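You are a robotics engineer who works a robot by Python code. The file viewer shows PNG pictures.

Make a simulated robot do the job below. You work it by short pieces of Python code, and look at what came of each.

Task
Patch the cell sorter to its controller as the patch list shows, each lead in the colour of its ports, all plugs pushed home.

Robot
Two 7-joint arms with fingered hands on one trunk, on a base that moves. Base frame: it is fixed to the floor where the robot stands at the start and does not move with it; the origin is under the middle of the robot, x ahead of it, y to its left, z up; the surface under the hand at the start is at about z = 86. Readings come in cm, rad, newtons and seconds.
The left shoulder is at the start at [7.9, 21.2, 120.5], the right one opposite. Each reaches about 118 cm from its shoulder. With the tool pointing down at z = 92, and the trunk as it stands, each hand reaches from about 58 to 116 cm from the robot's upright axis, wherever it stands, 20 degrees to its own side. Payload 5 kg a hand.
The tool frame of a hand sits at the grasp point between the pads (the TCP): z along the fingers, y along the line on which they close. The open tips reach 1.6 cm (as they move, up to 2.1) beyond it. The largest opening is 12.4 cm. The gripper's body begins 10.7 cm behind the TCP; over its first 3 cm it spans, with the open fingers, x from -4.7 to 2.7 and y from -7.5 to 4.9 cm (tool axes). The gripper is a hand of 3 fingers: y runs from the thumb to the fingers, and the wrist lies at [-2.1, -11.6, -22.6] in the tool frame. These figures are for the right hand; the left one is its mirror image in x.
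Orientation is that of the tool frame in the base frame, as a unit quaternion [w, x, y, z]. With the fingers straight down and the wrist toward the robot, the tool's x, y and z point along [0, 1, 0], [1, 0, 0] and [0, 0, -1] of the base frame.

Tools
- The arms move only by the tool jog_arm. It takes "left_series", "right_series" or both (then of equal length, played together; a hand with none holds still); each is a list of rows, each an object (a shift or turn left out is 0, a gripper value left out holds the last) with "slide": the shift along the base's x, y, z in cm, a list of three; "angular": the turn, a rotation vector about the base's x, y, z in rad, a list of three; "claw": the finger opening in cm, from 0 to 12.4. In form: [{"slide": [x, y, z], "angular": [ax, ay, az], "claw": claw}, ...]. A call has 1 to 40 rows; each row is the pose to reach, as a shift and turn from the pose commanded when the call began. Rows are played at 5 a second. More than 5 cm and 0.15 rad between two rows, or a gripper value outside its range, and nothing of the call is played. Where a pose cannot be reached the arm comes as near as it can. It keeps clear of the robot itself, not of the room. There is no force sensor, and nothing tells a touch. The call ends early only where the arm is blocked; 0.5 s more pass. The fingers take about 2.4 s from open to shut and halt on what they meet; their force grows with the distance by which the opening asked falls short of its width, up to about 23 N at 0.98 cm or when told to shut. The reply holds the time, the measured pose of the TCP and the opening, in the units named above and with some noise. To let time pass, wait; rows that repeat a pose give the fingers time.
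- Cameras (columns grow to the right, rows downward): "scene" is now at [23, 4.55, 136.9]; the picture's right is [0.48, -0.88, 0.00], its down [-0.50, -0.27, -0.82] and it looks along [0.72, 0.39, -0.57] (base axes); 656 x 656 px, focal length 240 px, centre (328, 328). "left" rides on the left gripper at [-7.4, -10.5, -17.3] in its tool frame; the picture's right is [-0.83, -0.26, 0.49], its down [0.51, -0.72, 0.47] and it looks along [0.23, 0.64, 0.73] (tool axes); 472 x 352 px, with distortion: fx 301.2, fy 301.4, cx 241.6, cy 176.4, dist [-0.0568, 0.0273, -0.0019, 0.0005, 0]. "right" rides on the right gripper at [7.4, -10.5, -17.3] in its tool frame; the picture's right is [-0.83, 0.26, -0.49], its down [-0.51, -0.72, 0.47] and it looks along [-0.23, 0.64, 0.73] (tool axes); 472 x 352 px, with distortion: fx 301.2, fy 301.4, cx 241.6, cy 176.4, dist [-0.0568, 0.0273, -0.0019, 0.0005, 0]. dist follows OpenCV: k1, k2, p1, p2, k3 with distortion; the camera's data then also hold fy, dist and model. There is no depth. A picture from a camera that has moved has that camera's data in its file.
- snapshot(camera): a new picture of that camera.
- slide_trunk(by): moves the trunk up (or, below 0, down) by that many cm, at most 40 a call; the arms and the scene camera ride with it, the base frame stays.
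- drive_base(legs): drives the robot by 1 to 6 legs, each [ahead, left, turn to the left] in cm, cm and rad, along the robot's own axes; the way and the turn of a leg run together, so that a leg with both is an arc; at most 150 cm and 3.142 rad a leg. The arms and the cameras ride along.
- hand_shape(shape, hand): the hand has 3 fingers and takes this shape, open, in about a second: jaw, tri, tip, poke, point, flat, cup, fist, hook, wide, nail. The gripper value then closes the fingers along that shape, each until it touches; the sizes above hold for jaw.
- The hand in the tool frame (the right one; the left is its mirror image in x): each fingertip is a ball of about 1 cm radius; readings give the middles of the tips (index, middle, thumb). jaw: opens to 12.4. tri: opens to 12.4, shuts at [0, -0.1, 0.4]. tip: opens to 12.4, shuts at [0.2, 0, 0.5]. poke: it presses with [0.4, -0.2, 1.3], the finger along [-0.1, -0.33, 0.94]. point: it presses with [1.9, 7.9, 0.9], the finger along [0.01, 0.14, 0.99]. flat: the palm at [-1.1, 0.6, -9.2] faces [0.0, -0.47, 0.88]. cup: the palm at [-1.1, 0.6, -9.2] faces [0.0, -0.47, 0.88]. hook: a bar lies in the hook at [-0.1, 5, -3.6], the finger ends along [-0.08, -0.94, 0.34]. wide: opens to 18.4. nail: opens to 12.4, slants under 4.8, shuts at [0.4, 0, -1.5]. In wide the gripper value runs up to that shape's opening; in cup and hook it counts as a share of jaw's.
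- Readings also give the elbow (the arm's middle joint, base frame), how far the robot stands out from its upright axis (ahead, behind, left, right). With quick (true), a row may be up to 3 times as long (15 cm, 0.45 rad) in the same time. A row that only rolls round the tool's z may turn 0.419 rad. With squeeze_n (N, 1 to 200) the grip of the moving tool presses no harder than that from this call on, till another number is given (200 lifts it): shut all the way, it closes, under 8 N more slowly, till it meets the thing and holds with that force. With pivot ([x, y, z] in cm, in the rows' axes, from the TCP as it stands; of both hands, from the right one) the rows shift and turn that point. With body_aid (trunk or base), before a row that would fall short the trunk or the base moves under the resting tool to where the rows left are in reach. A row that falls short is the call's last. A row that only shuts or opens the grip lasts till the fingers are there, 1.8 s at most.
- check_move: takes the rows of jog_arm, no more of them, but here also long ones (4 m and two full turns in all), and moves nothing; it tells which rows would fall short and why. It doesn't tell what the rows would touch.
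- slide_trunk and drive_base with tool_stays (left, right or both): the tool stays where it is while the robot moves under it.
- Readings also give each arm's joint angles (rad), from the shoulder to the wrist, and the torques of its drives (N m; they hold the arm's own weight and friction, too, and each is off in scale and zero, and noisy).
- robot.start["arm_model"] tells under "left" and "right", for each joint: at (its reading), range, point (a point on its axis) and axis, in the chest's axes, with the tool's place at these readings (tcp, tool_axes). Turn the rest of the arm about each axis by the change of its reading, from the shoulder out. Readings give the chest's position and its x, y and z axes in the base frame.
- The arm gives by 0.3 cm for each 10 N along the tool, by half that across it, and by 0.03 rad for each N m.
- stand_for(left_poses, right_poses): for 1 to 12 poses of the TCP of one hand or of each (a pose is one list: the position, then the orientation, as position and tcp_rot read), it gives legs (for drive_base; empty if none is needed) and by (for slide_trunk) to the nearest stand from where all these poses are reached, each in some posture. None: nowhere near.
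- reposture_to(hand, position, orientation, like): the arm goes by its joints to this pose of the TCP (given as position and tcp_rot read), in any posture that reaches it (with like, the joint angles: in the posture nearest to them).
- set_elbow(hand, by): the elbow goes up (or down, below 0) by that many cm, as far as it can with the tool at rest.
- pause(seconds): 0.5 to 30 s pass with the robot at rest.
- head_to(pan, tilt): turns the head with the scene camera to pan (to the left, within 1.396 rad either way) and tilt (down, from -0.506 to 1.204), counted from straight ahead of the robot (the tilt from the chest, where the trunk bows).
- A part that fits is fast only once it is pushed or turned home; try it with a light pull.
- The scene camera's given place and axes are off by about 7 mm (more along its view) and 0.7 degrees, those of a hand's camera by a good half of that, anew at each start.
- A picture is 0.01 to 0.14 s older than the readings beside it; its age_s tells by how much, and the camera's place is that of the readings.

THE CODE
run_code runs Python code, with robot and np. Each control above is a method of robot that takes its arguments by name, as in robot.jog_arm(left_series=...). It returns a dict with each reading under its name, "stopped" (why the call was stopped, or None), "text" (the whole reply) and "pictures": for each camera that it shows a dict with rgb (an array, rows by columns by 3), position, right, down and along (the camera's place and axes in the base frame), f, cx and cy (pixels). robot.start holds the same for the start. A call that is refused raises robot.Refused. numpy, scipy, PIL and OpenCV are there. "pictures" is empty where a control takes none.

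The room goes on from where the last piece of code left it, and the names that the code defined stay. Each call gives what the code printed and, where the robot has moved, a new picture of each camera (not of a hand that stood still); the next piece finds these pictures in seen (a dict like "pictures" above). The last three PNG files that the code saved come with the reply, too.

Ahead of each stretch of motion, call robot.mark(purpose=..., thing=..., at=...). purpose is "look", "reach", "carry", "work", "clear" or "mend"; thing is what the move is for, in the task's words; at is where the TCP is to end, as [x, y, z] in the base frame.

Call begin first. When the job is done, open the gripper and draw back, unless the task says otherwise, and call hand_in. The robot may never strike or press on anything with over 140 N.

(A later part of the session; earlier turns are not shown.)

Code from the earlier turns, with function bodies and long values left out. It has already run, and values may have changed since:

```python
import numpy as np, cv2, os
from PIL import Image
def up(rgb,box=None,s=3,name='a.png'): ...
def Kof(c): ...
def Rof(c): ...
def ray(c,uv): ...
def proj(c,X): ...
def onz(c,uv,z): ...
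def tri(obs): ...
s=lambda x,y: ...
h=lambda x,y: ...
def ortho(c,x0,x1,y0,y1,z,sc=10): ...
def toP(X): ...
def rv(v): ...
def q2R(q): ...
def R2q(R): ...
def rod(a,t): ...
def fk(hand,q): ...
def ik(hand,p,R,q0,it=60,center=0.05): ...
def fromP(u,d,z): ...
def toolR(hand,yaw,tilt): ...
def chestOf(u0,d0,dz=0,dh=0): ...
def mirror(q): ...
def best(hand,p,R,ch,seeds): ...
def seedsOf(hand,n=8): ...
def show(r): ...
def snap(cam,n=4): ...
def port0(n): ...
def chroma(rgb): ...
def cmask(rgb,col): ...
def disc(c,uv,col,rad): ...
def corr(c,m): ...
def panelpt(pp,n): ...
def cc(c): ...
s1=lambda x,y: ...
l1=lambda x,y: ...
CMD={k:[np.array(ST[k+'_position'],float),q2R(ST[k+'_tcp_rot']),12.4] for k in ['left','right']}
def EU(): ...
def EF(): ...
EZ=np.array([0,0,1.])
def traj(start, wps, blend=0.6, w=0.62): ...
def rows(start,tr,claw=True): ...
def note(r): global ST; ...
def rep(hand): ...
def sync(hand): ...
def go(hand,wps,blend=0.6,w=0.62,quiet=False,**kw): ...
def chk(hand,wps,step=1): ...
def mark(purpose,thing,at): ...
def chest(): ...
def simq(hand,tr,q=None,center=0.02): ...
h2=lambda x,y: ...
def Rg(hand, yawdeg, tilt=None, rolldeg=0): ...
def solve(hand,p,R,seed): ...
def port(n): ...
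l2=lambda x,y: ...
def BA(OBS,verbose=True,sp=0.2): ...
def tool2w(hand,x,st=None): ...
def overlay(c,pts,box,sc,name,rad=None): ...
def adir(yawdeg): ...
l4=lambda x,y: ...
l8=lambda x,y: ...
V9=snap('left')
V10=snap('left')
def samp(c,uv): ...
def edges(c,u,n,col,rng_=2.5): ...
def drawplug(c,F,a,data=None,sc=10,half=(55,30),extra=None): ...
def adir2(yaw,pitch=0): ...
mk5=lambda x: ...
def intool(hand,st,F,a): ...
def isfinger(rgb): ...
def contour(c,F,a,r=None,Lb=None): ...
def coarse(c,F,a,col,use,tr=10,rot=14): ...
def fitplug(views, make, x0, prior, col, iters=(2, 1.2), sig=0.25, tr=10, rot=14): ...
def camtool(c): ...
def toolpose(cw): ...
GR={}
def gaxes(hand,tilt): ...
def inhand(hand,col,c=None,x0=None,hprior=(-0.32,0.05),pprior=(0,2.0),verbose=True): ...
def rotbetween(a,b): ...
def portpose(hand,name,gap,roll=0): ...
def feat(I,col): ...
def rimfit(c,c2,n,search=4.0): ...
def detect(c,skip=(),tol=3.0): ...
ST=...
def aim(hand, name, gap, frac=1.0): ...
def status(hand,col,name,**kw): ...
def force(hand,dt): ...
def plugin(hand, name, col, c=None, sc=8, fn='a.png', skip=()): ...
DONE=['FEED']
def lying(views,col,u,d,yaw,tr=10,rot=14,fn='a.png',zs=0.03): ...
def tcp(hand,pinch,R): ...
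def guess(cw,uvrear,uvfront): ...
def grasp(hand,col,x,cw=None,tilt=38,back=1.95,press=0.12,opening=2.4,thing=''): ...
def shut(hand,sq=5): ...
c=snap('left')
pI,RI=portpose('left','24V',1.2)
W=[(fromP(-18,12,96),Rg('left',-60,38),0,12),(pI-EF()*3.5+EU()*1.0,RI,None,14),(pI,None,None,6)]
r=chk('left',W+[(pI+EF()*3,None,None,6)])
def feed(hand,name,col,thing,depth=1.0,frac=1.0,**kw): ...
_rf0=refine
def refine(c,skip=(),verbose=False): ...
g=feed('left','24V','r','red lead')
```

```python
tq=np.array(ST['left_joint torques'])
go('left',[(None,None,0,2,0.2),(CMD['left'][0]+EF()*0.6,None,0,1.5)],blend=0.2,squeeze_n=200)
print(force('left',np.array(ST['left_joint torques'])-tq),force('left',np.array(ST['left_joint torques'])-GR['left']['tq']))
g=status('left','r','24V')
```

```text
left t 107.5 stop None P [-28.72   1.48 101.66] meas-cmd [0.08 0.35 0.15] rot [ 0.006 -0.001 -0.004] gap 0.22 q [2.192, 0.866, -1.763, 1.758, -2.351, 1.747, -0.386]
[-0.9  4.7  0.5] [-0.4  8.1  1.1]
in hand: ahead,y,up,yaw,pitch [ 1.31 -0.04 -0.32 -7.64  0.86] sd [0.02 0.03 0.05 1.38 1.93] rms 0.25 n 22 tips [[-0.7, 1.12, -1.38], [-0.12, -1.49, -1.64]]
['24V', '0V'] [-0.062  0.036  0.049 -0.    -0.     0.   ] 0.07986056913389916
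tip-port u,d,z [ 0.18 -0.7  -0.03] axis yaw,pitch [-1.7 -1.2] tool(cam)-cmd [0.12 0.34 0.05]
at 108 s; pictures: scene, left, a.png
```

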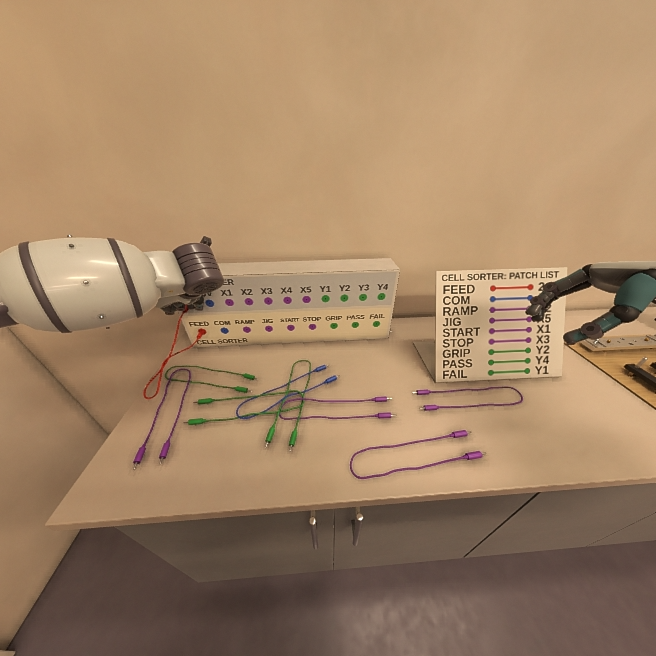

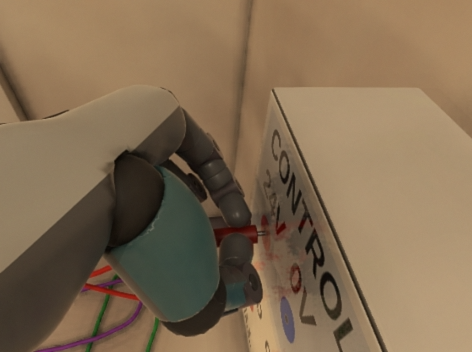

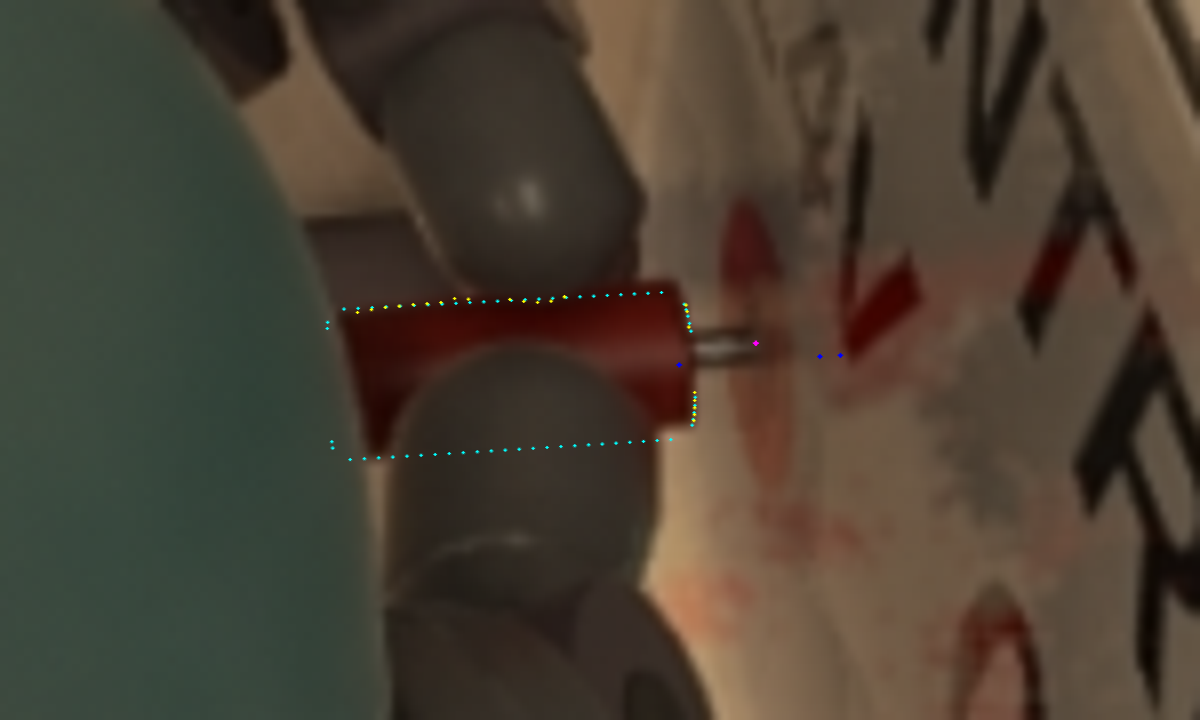

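```python
PM={'left':np.array([-0.5,-0.33,-1.46]),'right':np.array([0.5,-0.33,-1.46])}
def press(hand,name,col,gap,thing,over=0.0,off=None):
    R=CMD[hand][1];off=GR[hand].get('off',np.zeros(3)) if off is None else off
    U=R@gaxes(hand,GR[hand]['tilt'])[2];U=U-(U@EF())*EF();U/=np.linalg.norm(U)
    at=lambda d,up_:port(name)-EF()*d+U*up_-R@PM[hand]+off
    p0=CMD[hand][0];pe=at(2.75-over,0.12)
    mark('work',thing+', press the plug home in '+name,pe)
    go(hand,[(p0-EF()*0.3,None,0.95,2,0.25),(None,None,0.95,2,0.15),(at(gap+3.0,0.3),None,0.95,4),(at(gap+3.62,0.14),None,0.95,3),(None,None,0,2,0.1),(None,None,0,2,0.45),(pe,None,0,2)],blend=0.2,squeeze_n=200)
    print('force',force(hand,np.array(ST[hand+'_joint torques'])-GR[hand]['tq']),ST[hand+'_fingertips'])
    return seat(hand,name,col)
def seat(hand,name,col,fn='a.png',c=None):
    c=c or snap(hand,3);cw=refine(c,skip=(name,));P0=port(name)
    im=drawplug(cw,P0,EF(),None,sc=8,half=(60,35));Image.fromarray(im).save(fn)
    print('tool(cam)-cmd',(toP(toolpose(cw)[0])-toP(CMD[hand][0])).round(2))
def tug(hand,name,col,thing):
    p0=CMD[hand][0].copy();mark('work',thing+', light pull on the plug in '+name,p0-EF()*1.1)
    go(hand,[(p0-EF()*1.1,None,0,2.5)],blend=0.2,squeeze_n=10)
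    print('force',force(hand,np.array(ST[hand+'_joint torques'])-GR[hand]['tq']))
    seat(hand,name,col,'b.png')
press('left','24V','r',0.7,'red lead')
```

```text
left t 111.4 stop None P [-29.09   3.53 101.31] meas-cmd [-0.22  1.19  0.  ] rot [ 0.006 -0.003  0.005] gap 0.01 q [2.185, 0.894, -1.759, 1.808, -2.358, 1.77, -0.361]
force [ 2.3 31.1  7.7] [[-0.69, 0.8, -1.53], [1.16, -0.28, -7.07], [0.07, -1.1, -1.88]]
tool(cam)-cmd [-0.18  1.14 -0.05]
at 112 s; pictures: scene, left, a.png
```

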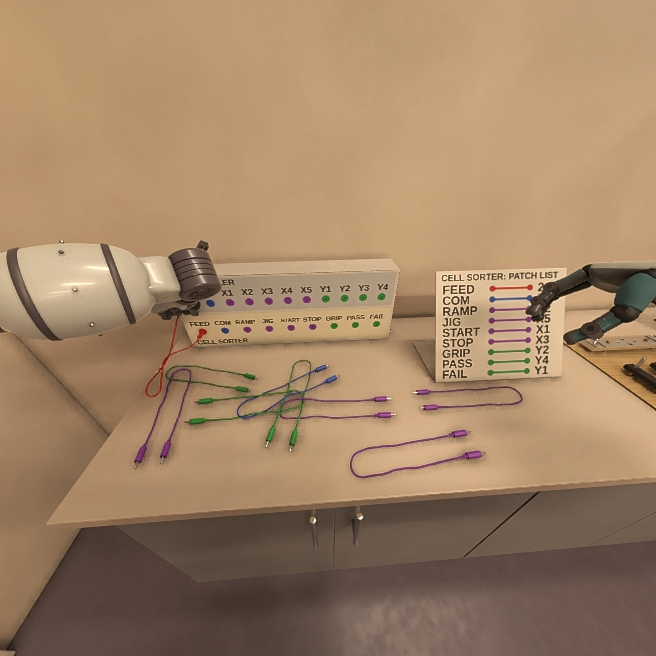

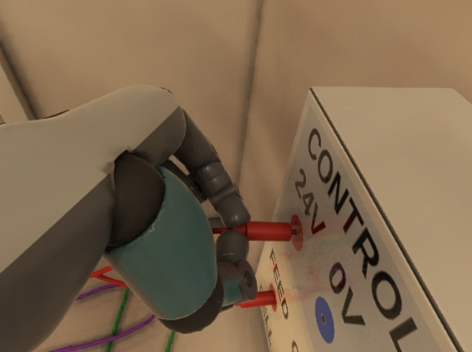

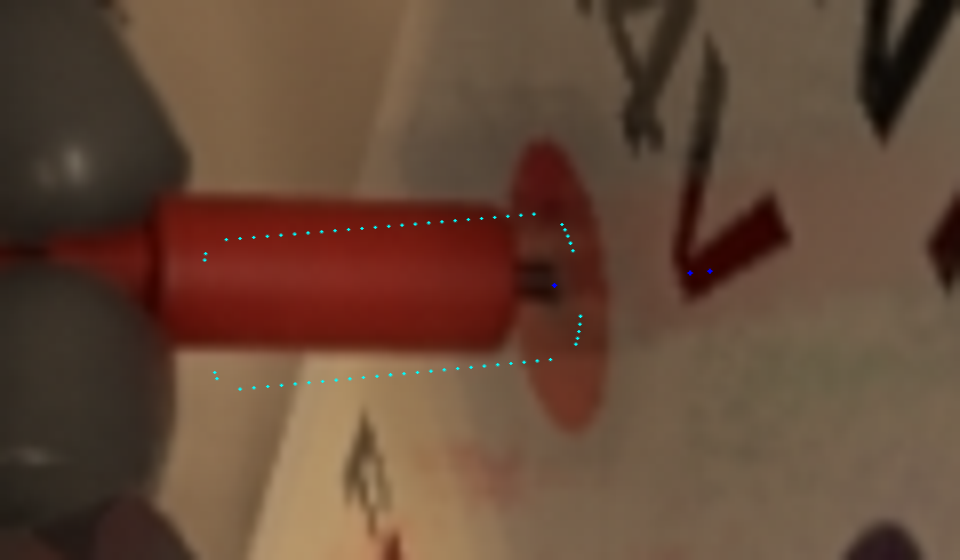

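```python
mark('mend','red lead, straighten the plug in 24V',CMD['left'][0])
go('left',[(CMD['left'][0]-EF()*0.3+EU()*0.35-EZ*0.12,None,0,1.0)],blend=0.2)
print('force',force('left',np.array(ST['left_joint torques'])-GR['left']['tq']),ST['left_fingertips'])
seat('left','24V','r')
```

```text
left t 112.5 stop None P [-28.96   3.61 101.24] meas-cmd [-0.44  0.97  0.05] rot [ 0.009 -0.01   0.012] gap 0.02 q [2.183, 0.892, -1.758, 1.812, -2.36, 1.775, -0.353]
force [ 6.7 25.3  2.6] [[-0.69, 0.8, -1.53], [1.16, -0.28, -7.07], [0.07, -1.1, -1.88]]
tool(cam)-cmd [-0.4   0.88  0.1 ]
at 113 s; pictures: scene, a.png
```

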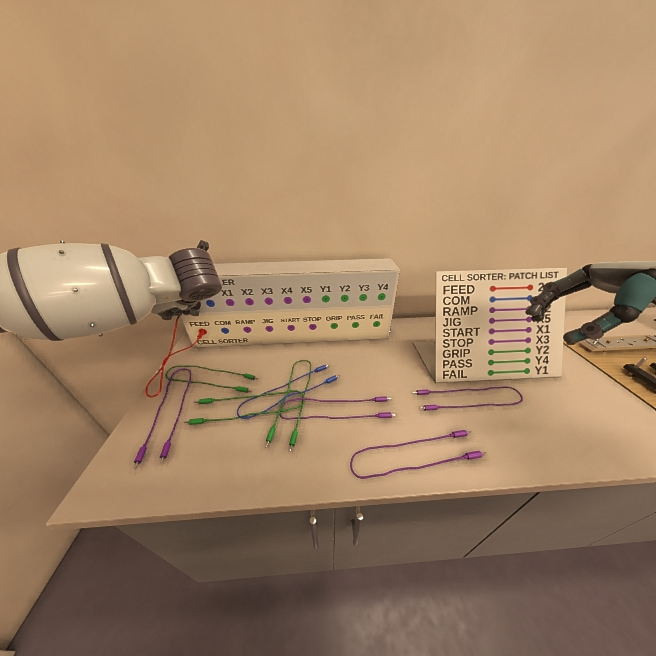

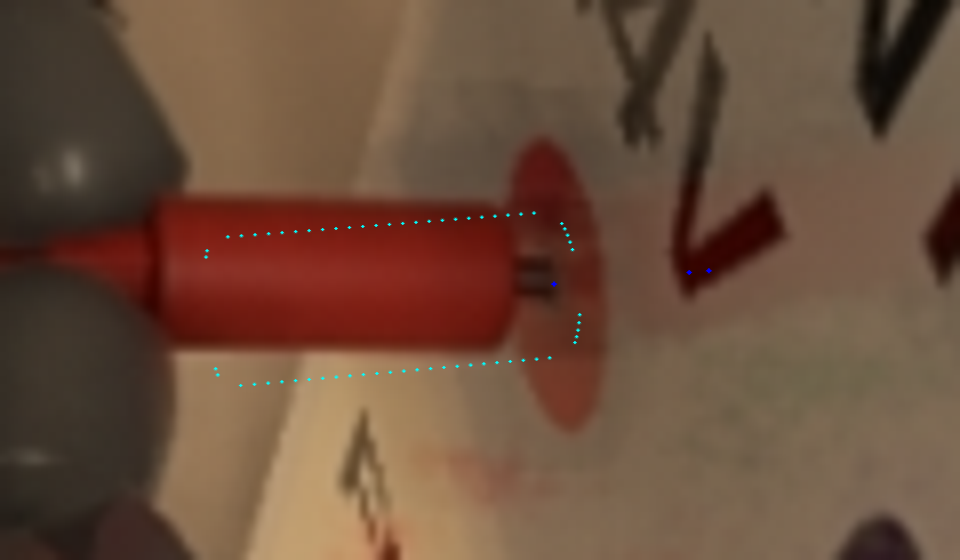

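```python
go('left',[(CMD['left'][0]-EF()*1.05-EU()*0.15,None,0,1.5)],blend=0.2)
print('force',force('left',np.array(ST['left_joint torques'])-GR['left']['tq']),ST['left_fingertips'])
c=snap('left');x=plugin('left','24V','r',c,skip=('24V',))
print((toP(toolpose(refine(c))[0])-toP(CMD['left'][0])).round(2))
```

```text
left t 113.7 stop None P [-28.83   3.63 101.24] meas-cmd [-0.16 -0.06  0.05] rot [ 0.004 -0.006  0.006] gap 0.01 q [2.183, 0.899, -1.756, 1.824, -2.358, 1.778, -0.353]
force [3.7 2.8 0.5] [[-0.69, 0.8, -1.53], [1.16, -0.28, -7.07], [0.1, -1.17, -1.66]]
24V gap,yaw,pitch,du,dz [  0.72   6.36 -14.75  -0.08  -0.01] rms 0.13 56 front pts 5
[-0.07 -0.04 -0.02]
at 114 s; pictures: scene, a.png
```

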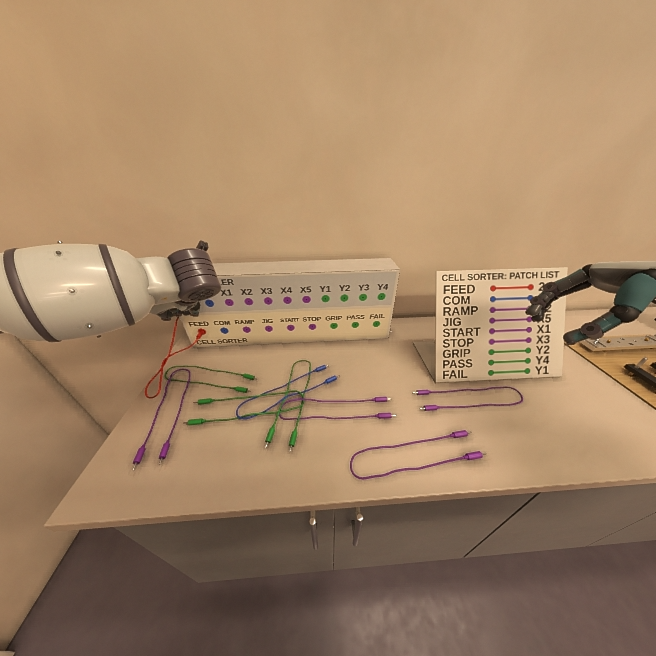

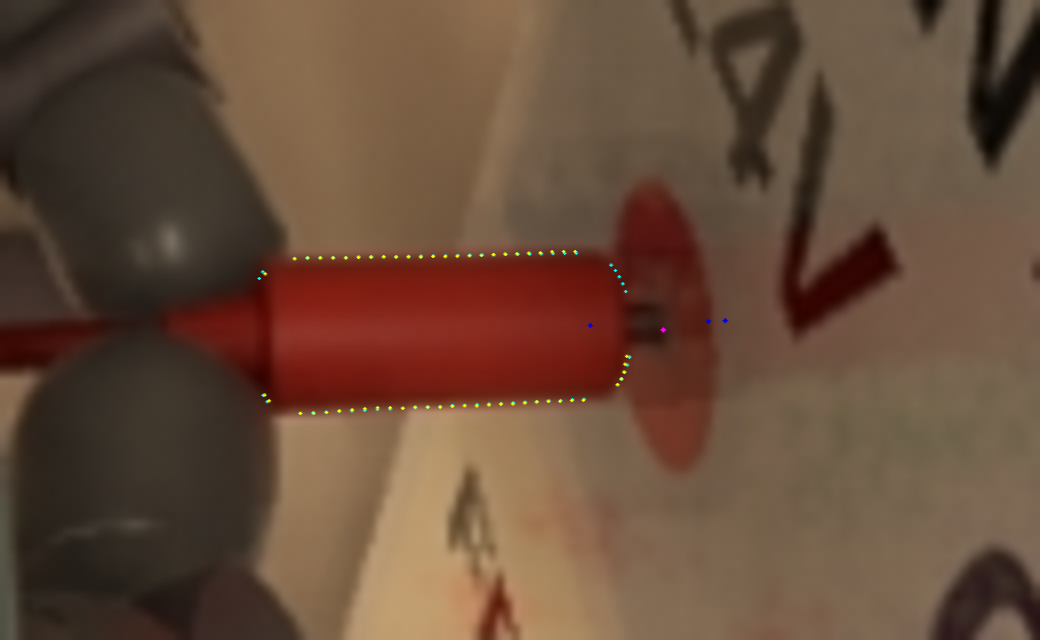

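```python
go('left',[(CMD['left'][0]-EU()*0.1,None,1.5,1.5,0.5)],blend=0.1,squeeze_n=5)
print(ST['left_fingertips'])
c=snap('left');x=plugin('left','24V','r',c,skip=('24V',))
```

```text
left t 115.3 stop None P [-28.93   3.62 101.24] meas-cmd [-0.16 -0.07  0.05] rot [ 0.004 -0.003  0.002] gap 1.31 q [2.183, 0.899, -1.754, 1.822, -2.358, 1.773, -0.361]
[[-0.51, 1.7, -1.38], [1.26, -0.38, -5.7], [-0.33, -1.83, -1.54]]
24V gap,yaw,pitch,du,dz [ 0.71  3.51 -6.11  0.03  0.07] rms 0.16 53 front pts 6
at 116 s; pictures: scene, left, a.png
```

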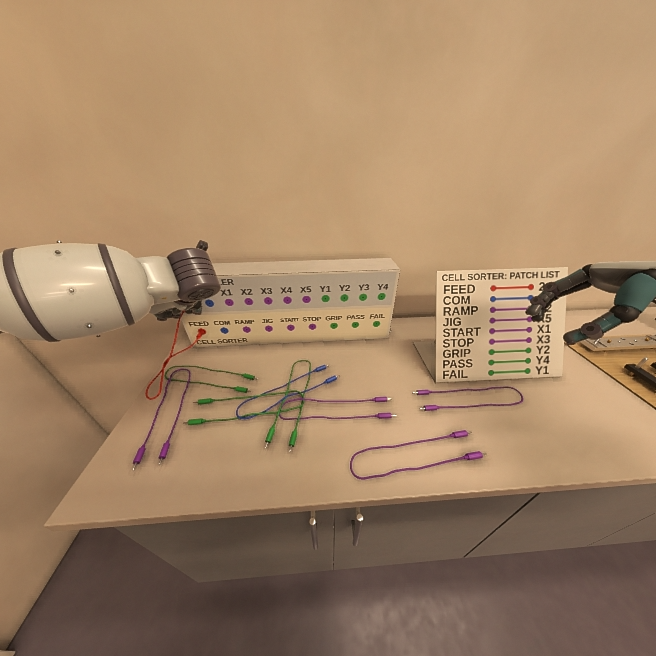

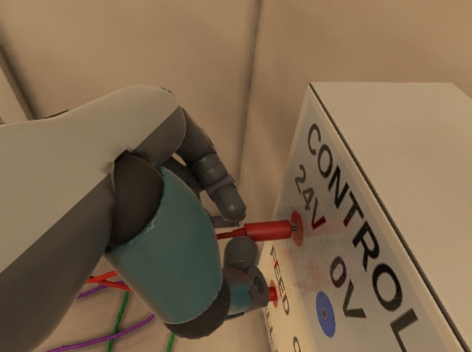

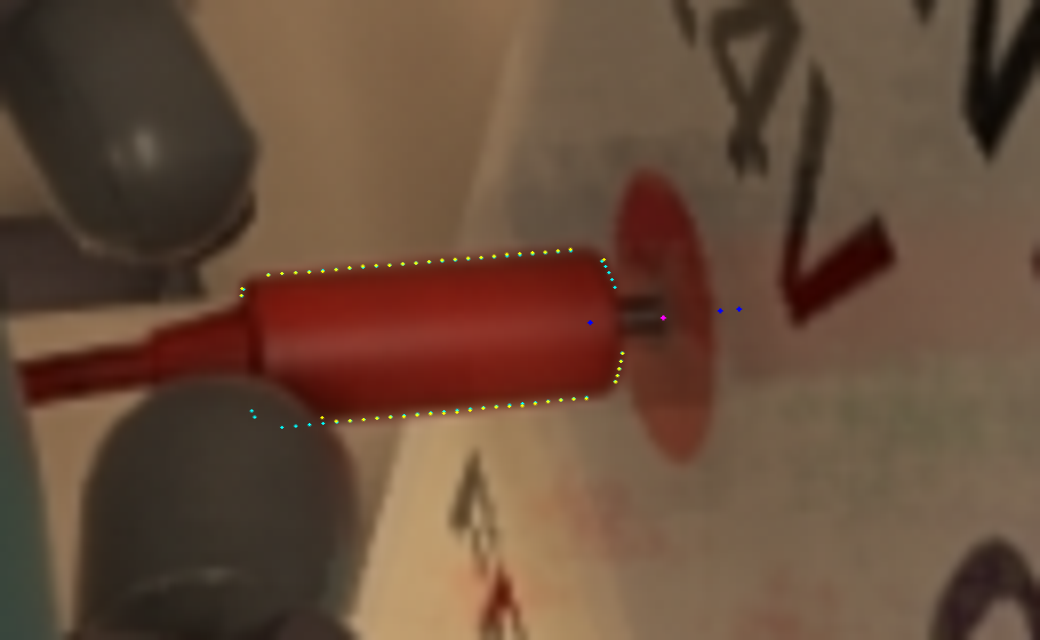

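```python
def atport(hand,name,d,up_,off=np.zeros(3)):
    R=CMD[hand][1];U=R@gaxes(hand,GR[hand]['tilt'])[2];U=U-(U@EF())*EF();U/=np.linalg.norm(U)
    return port(name)-EF()*d+U*up_-R@PM[hand]+off
p=atport('left','24V',0.71+3.05,0.4)+EU()*0.08;print(toP(p),toP(CMD['left'][0]))
go('left',[(p,None,1.5,1.5),(None,None,0,1,0.1),(None,None,0,1,0.6)],blend=0.1,squeeze_n=200)
print(ST['left_fingertips'],force('left',np.array(ST['left_joint torques'])-GR['left']['tq']))
c=snap('left');x=plugin('left','24V','r',c,skip=('24V',))
```

```text
[-28.793   3.347 101.589] [-28.773   3.687 101.189]
left t 118.3 stop None P [-28.81   3.35 101.5 ] meas-cmd [-0.02  0.01 -0.09] rot [ 0.004 -0.003  0.002] gap 0.42 q [2.187, 0.895, -1.752, 1.815, -2.356, 1.773, -0.368]
[[-0.65, 1.27, -1.37], [1.35, -0.37, -6.51], [-0.34, -1.51, -1.6]] [-1.3 -0.6 -1.8]
24V gap,yaw,pitch,du,dz [ 0.64 -0.52 -0.81  0.02  0.01] rms 0.14 46 front pts 10
at 118 s; pictures: scene, left, a.png
```

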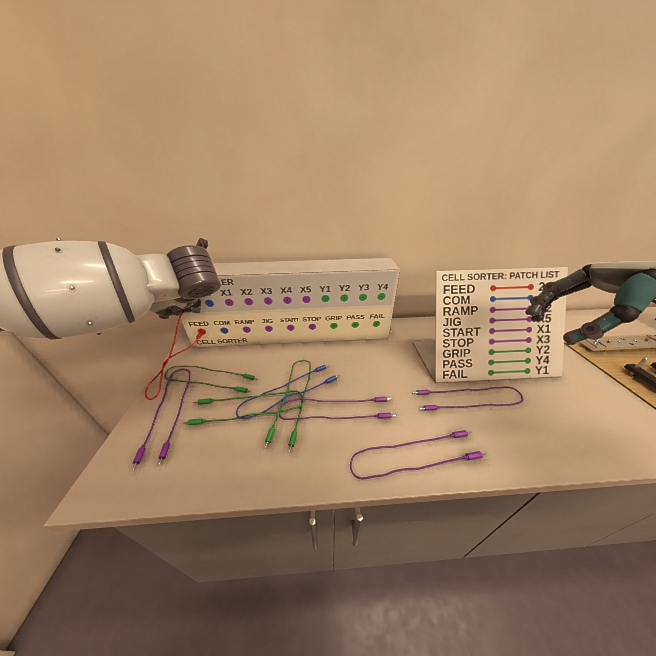

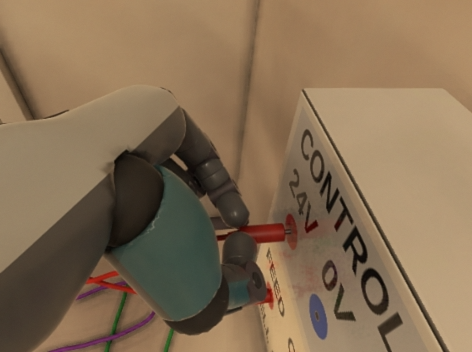

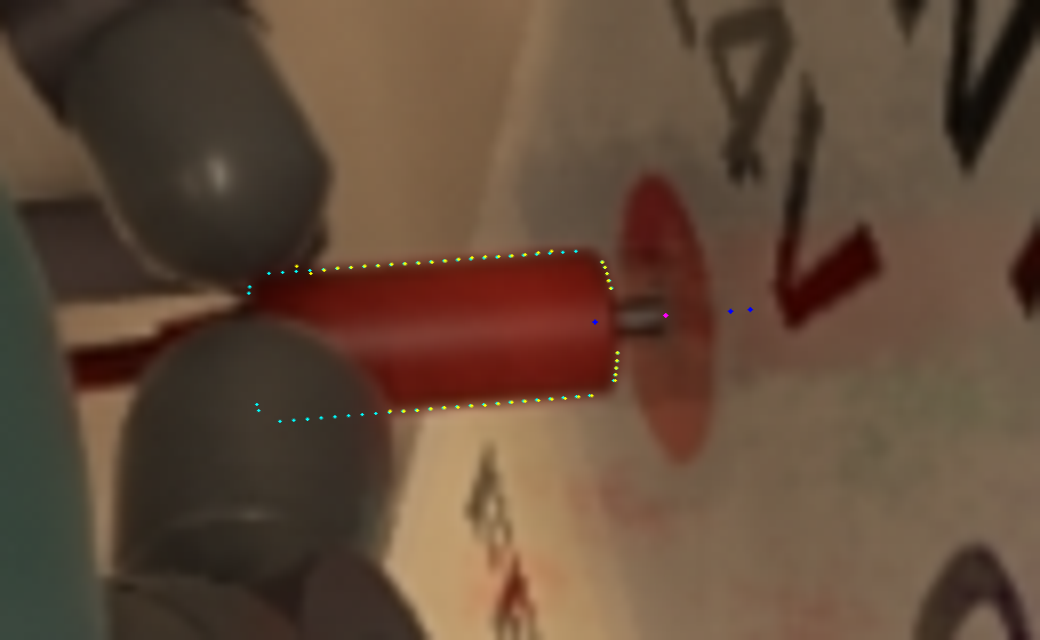

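```python
tq=np.array(ST['left_joint torques'])
mark('work','red lead, press the plug home in 24V',CMD['left'][0]+EF()*1.3)
go('left',[(CMD['left'][0]+EF()*1.3,None,0,1.5)],blend=0.2)
print(ST['left_fingertips'],force('left',np.array(ST['left_joint torques'])-tq))
c=snap('left');x=plugin('left','24V','r',c,skip=('24V',),fn='b.png');seat('left','24V','r',c=c)
```

```text
left t 119.8 stop None P [-28.75   2.39 101.56] meas-cmd [ 0.04  0.34 -0.03] rot [ 0.005 -0.001 -0.   ] gap 0.44 q [2.185, 0.881, -1.749, 1.785, -2.356, 1.763, -0.382]
[[-0.65, 1.27, -1.37], [1.15, -0.25, -7.01], [-0.06, -1.45, -1.77]] [-1.5  8.8  1.8]
24V gap,yaw,pitch,du,dz [ 0.49 -1.27 -0.44 -0.03  0.05] rms 0.22 36 front pts 7
tool(cam)-cmd [0.1  0.32 0.11]
at 120 s; pictures: scene, left, b.png, a.png
```

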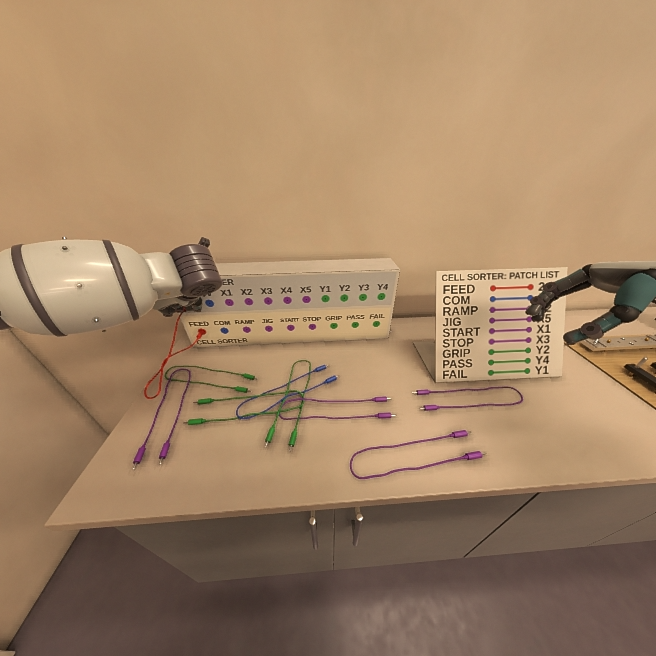

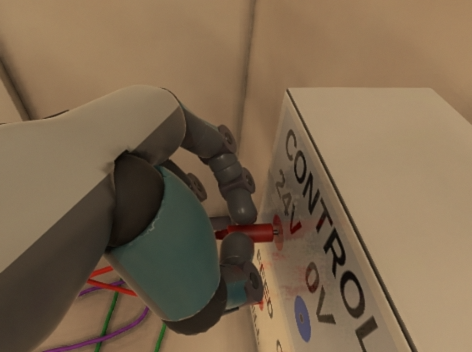

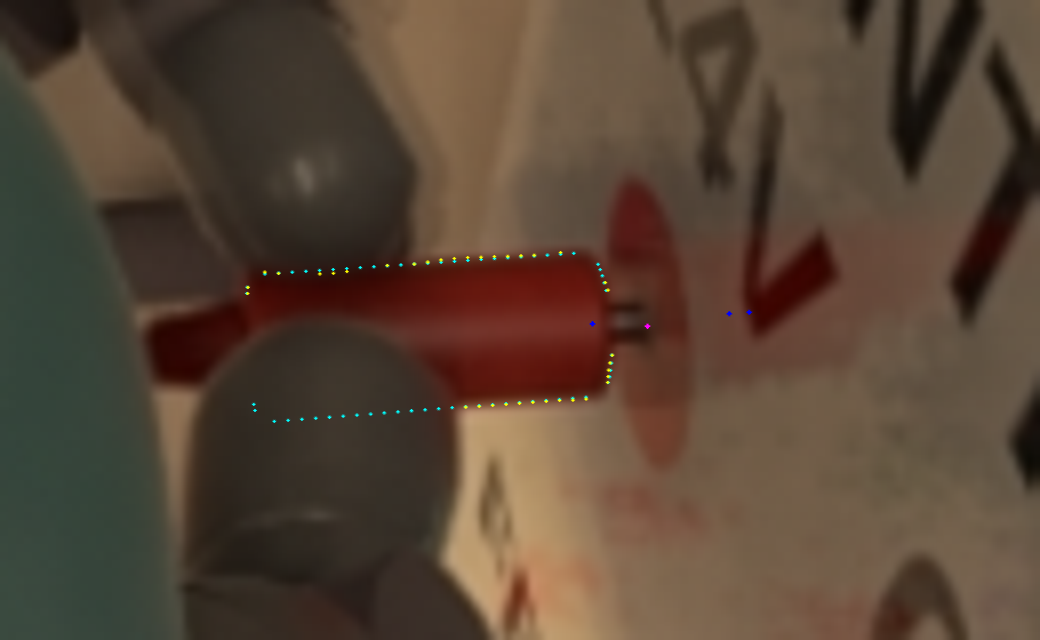

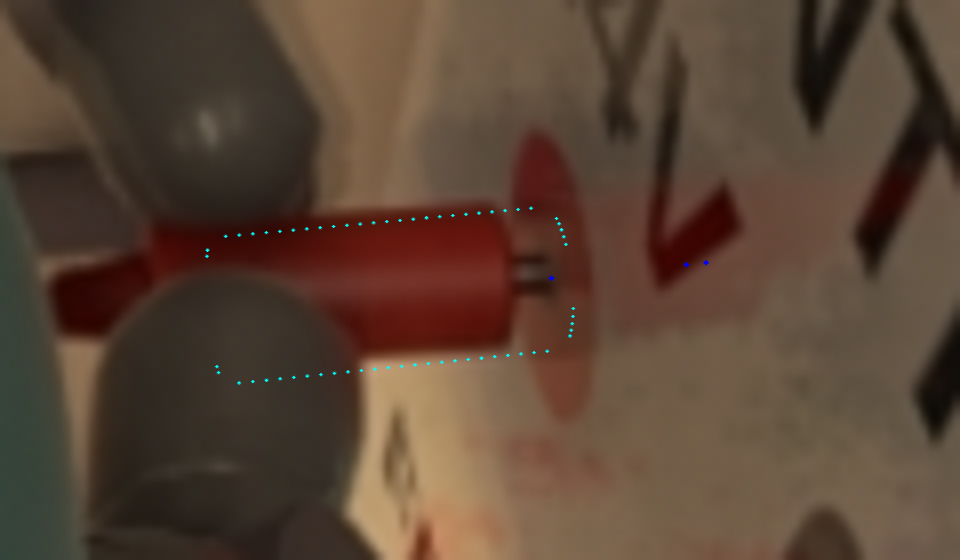

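```python
c=snap('left',1);up(c['rgb'],(130,80,330,340),4,'c.png')
p0=CMD['left'][0].copy()
p=atport('left','24V',0.48+3.55,0.16)+EU()*0.05;print(toP(p))
go('left',[(p0-EF()*0.45,None,0,2,0.4),(atport('left','24V',0.48+3.0,0.33)+EU()*0.05,None,0,2.5),(p,None,0,2)],blend=0.2,squeeze_n=2.5)
print(ST['left_fingertips'],force('left',np.array(ST['left_joint torques'])-tq))
c=snap('left');x=plugin('left','24V','r',c,skip=('24V',),fn='b.png')
```

```text
[-28.823   3.617 101.349]
left t 122.1 stop None P [-28.77   3.51 101.3 ] meas-cmd [ 0.06 -0.1  -0.05] rot [ 0.004 -0.003  0.002] gap 0.46 q [2.182, 0.901, -1.749, 1.822, -2.36, 1.777, -0.367]
[[-0.61, 1.08, -1.39], [1.2, -0.41, -6.52], [-0.45, -1.47, -1.63]] [-0.5 -0.8  0.3]
24V gap,yaw,pitch,du,dz [ 0.57  2.46 -4.85 -0.    0.03] rms 0.2 47 front pts 4
at 122 s; pictures: scene, left, c.png, b.png
```

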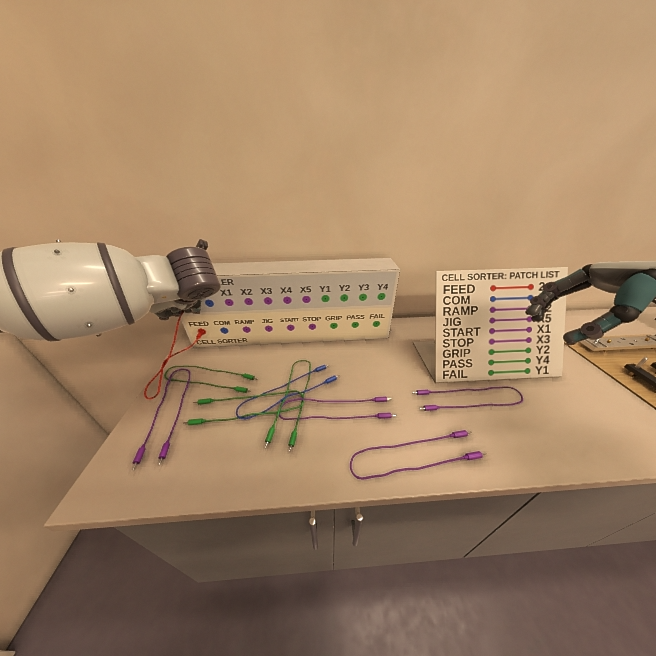

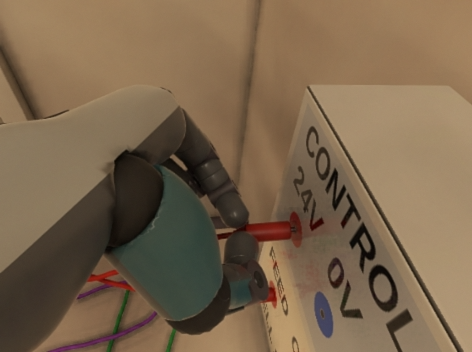

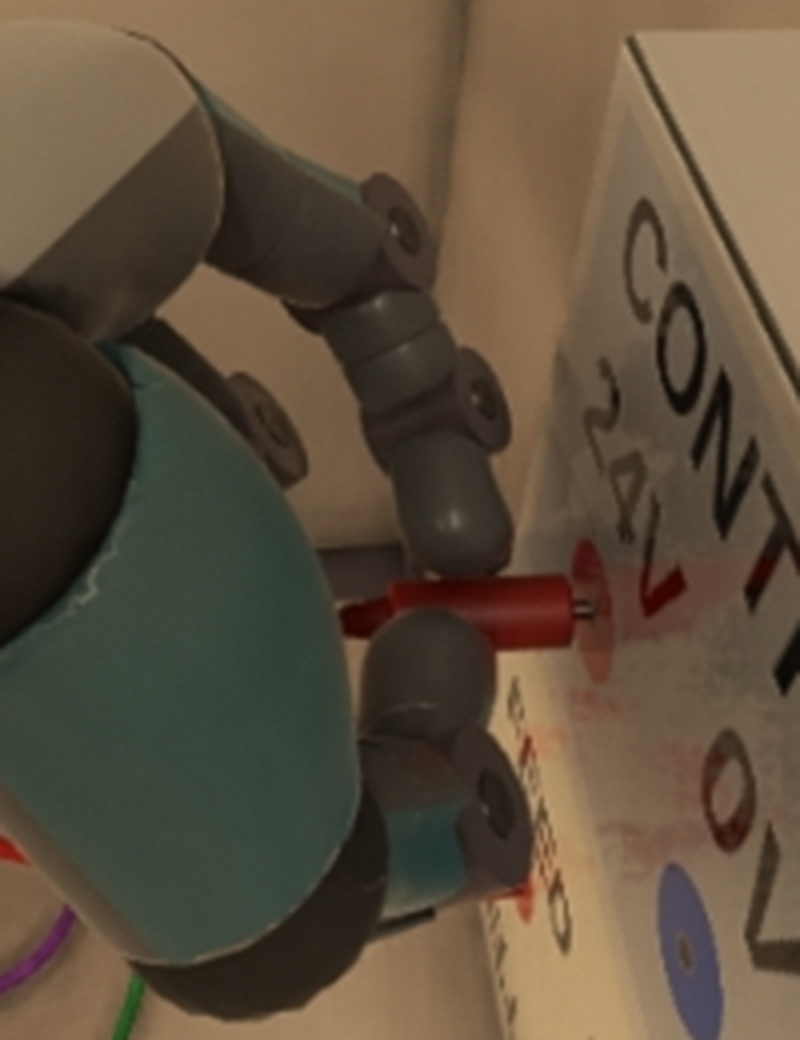

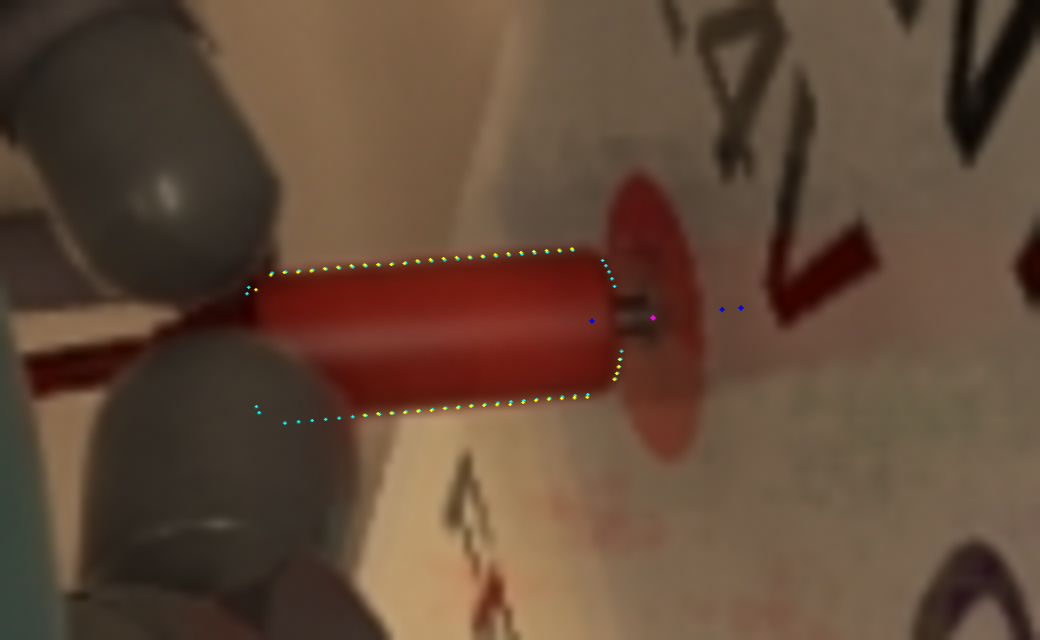

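```python
p0=CMD['left'][0]+EZ*0.05-EF()*0.08
go('left',[(p0,None,0,2,0.7)],blend=0.02,squeeze_n=200);print(ST['left_fingertips'])
c=snap('left',3);x=plugin('left','24V','r',c,skip=('24V',),fn='c.png')
tq=np.array(ST['left_joint torques'])
if x[2]>-8:
    go('left',[(p0+EF()*1.3,None,0,1.5)],blend=0.2)
    print(ST['left_fingertips'],force('left',np.array(ST['left_joint torques'])-tq))
    c=snap('left');seat('left','24V','r',c=c)
```

```text
left t 123.2 stop None P [-28.74   3.68 101.48] meas-cmd [ 0.08 -0.02  0.08] rot [ 0.004 -0.003  0.002] gap 0.3 q [2.182, 0.901, -1.747, 1.826, -2.358, 1.78, -0.365]
[[-0.71, 1.08, -1.5], [1.2, -0.28, -7.0], [-0.16, -1.33, -1.65]]
24V gap,yaw,pitch,du,dz [ 0.58  3.01 -6.49  0.01  0.01] rms 0.22 47 front pts 2
left t 125.1 stop None P [-28.77   2.92 101.55] meas-cmd [0.05 0.52 0.15] rot [ 0.007 -0.002 -0.001] gap 0.35 q [2.18, 0.888, -1.745, 1.798, -2.36, 1.77, -0.377]
[[-0.62, 1.05, -1.36], [1.22, -0.27, -7.14], [-0.02, -1.37, -1.73]] [-1.7 13.6  0.9]
tool(cam)-cmd [0.09 0.45 0.2 ]
at 125 s; pictures: scene, left, c.png, a.png
```

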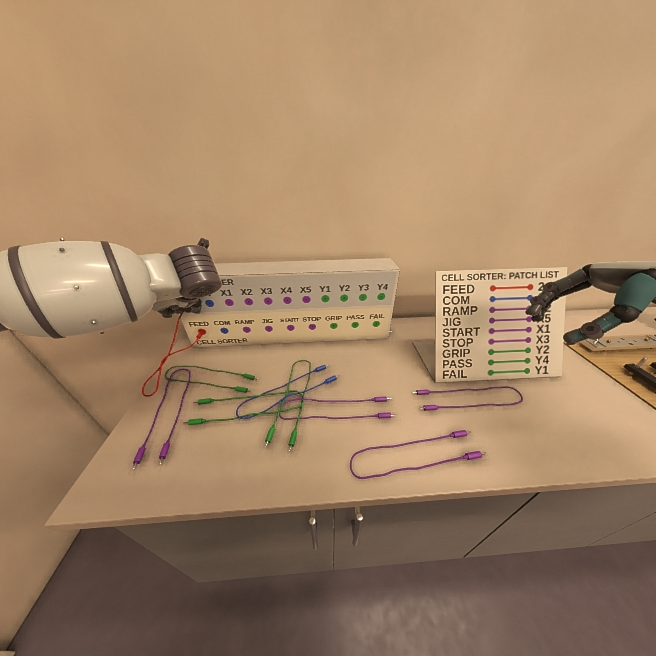

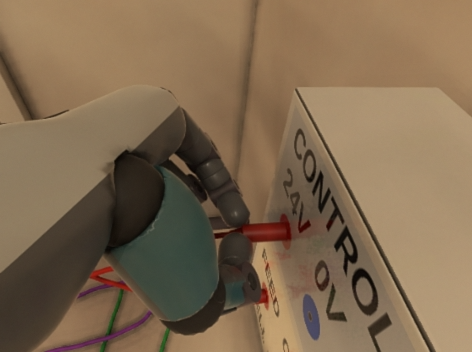

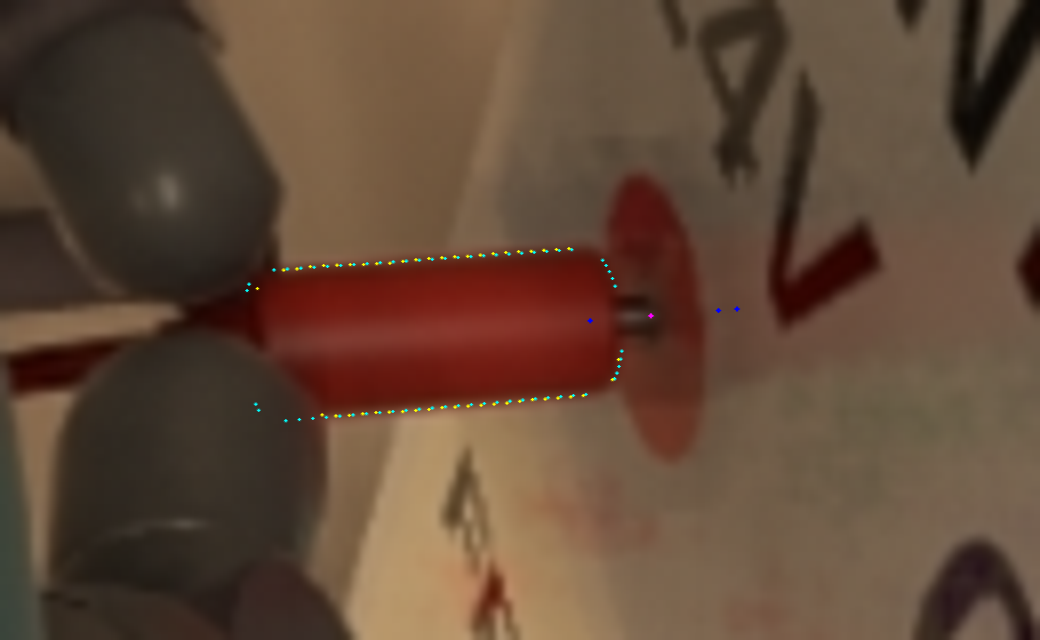

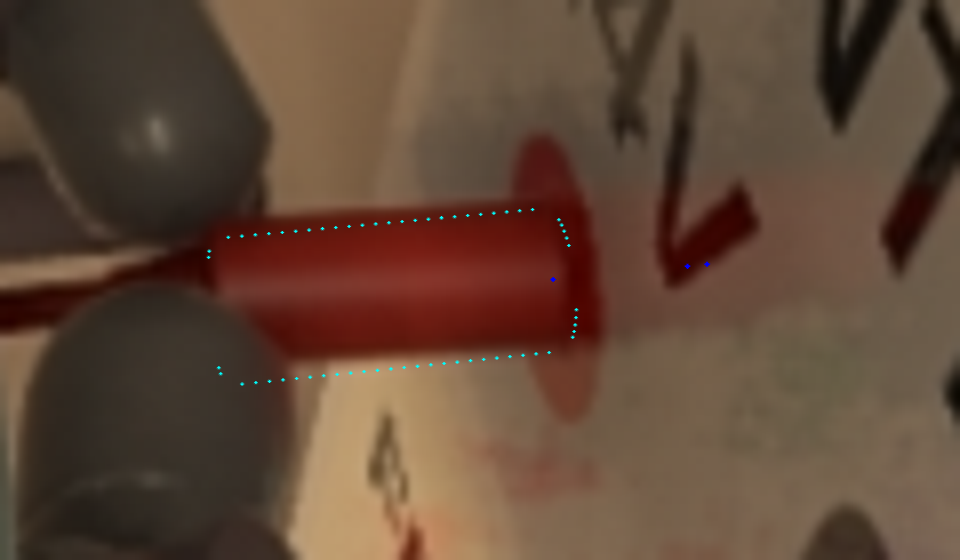

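```python
GR['left']['tq']=tq
tug('left','24V','r','red lead')
```

```text
left t 126.3 stop None P [-28.8    3.33 101.3 ] meas-cmd [ 0.02 -0.16 -0.1 ] rot [ 0.005  0.001 -0.002] gap 0.23 q [2.178, 0.899, -1.744, 1.819, -2.361, 1.777, -0.37]
force [-1.4 -3.3  1.3]
tool(cam)-cmd [ 0.06 -0.12 -0.02]
at 126 s; pictures: scene, left, b.png
```

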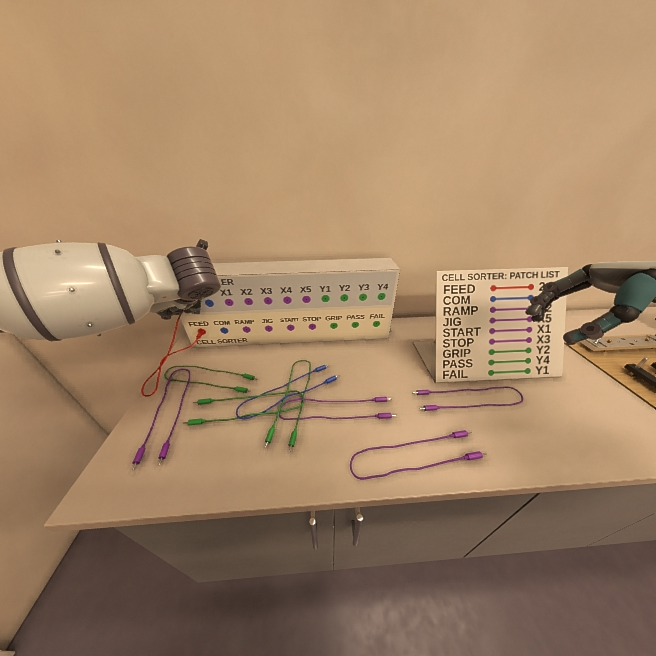

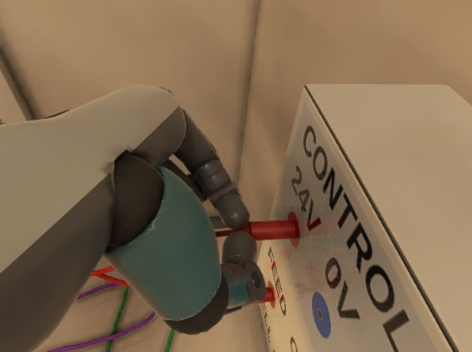

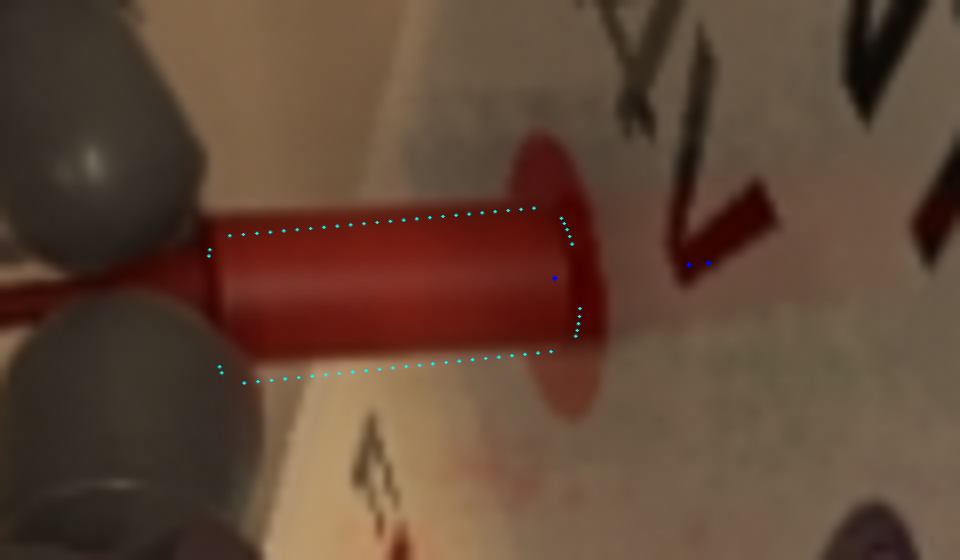

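```python
DONE.append('24V')
p0=CMD['left'][0].copy()
pv=fromP(-13,27,104);Rv=Rg('left',-85,38)
W=[(p0,None,2.4,2,0.5),(p0+EZ*4-EF()*1.2,None,2.4,8),(fromP(-20,13,108),Rg('left',-25,38),2.4,16),(pv,Rv,2.4,16)]
r=chk('left',W)
mark('clear','red lead at 24V',p0+EZ*4)
if 'every row' in r['text']:
    go('left',W,blend=0.45,squeeze_n=5)
    V15=snap('left',6);up(V15['rgb'],(200,130,472,352),5,'a.png')
    up(snap('scene',4)['rgb'],(120,260,420,480),4,'b.png')
    up(snap('right',6)['rgb'],(0,150,150,352),6,'c.png')
```

```text
22 rows; every row is in reach
left fingertips at the last pose, as now bent (base frame): [[62.4, 60.0, 105.5], [59.4, 64.1, 108.9], [60.1, 59.4, 105.4]]
left t 131.7 stop None P [-12.94  27.11 104.02] meas-cmd [0.06 0.11 0.02] rot [ 0.    -0.004  0.004] gap 2.35 q [2.206, 1.449, -1.707, 2.365, -1.97, 0.719, -1.71]
at 132 s; pictures: scene, left, a.png, b.png, c.png
```

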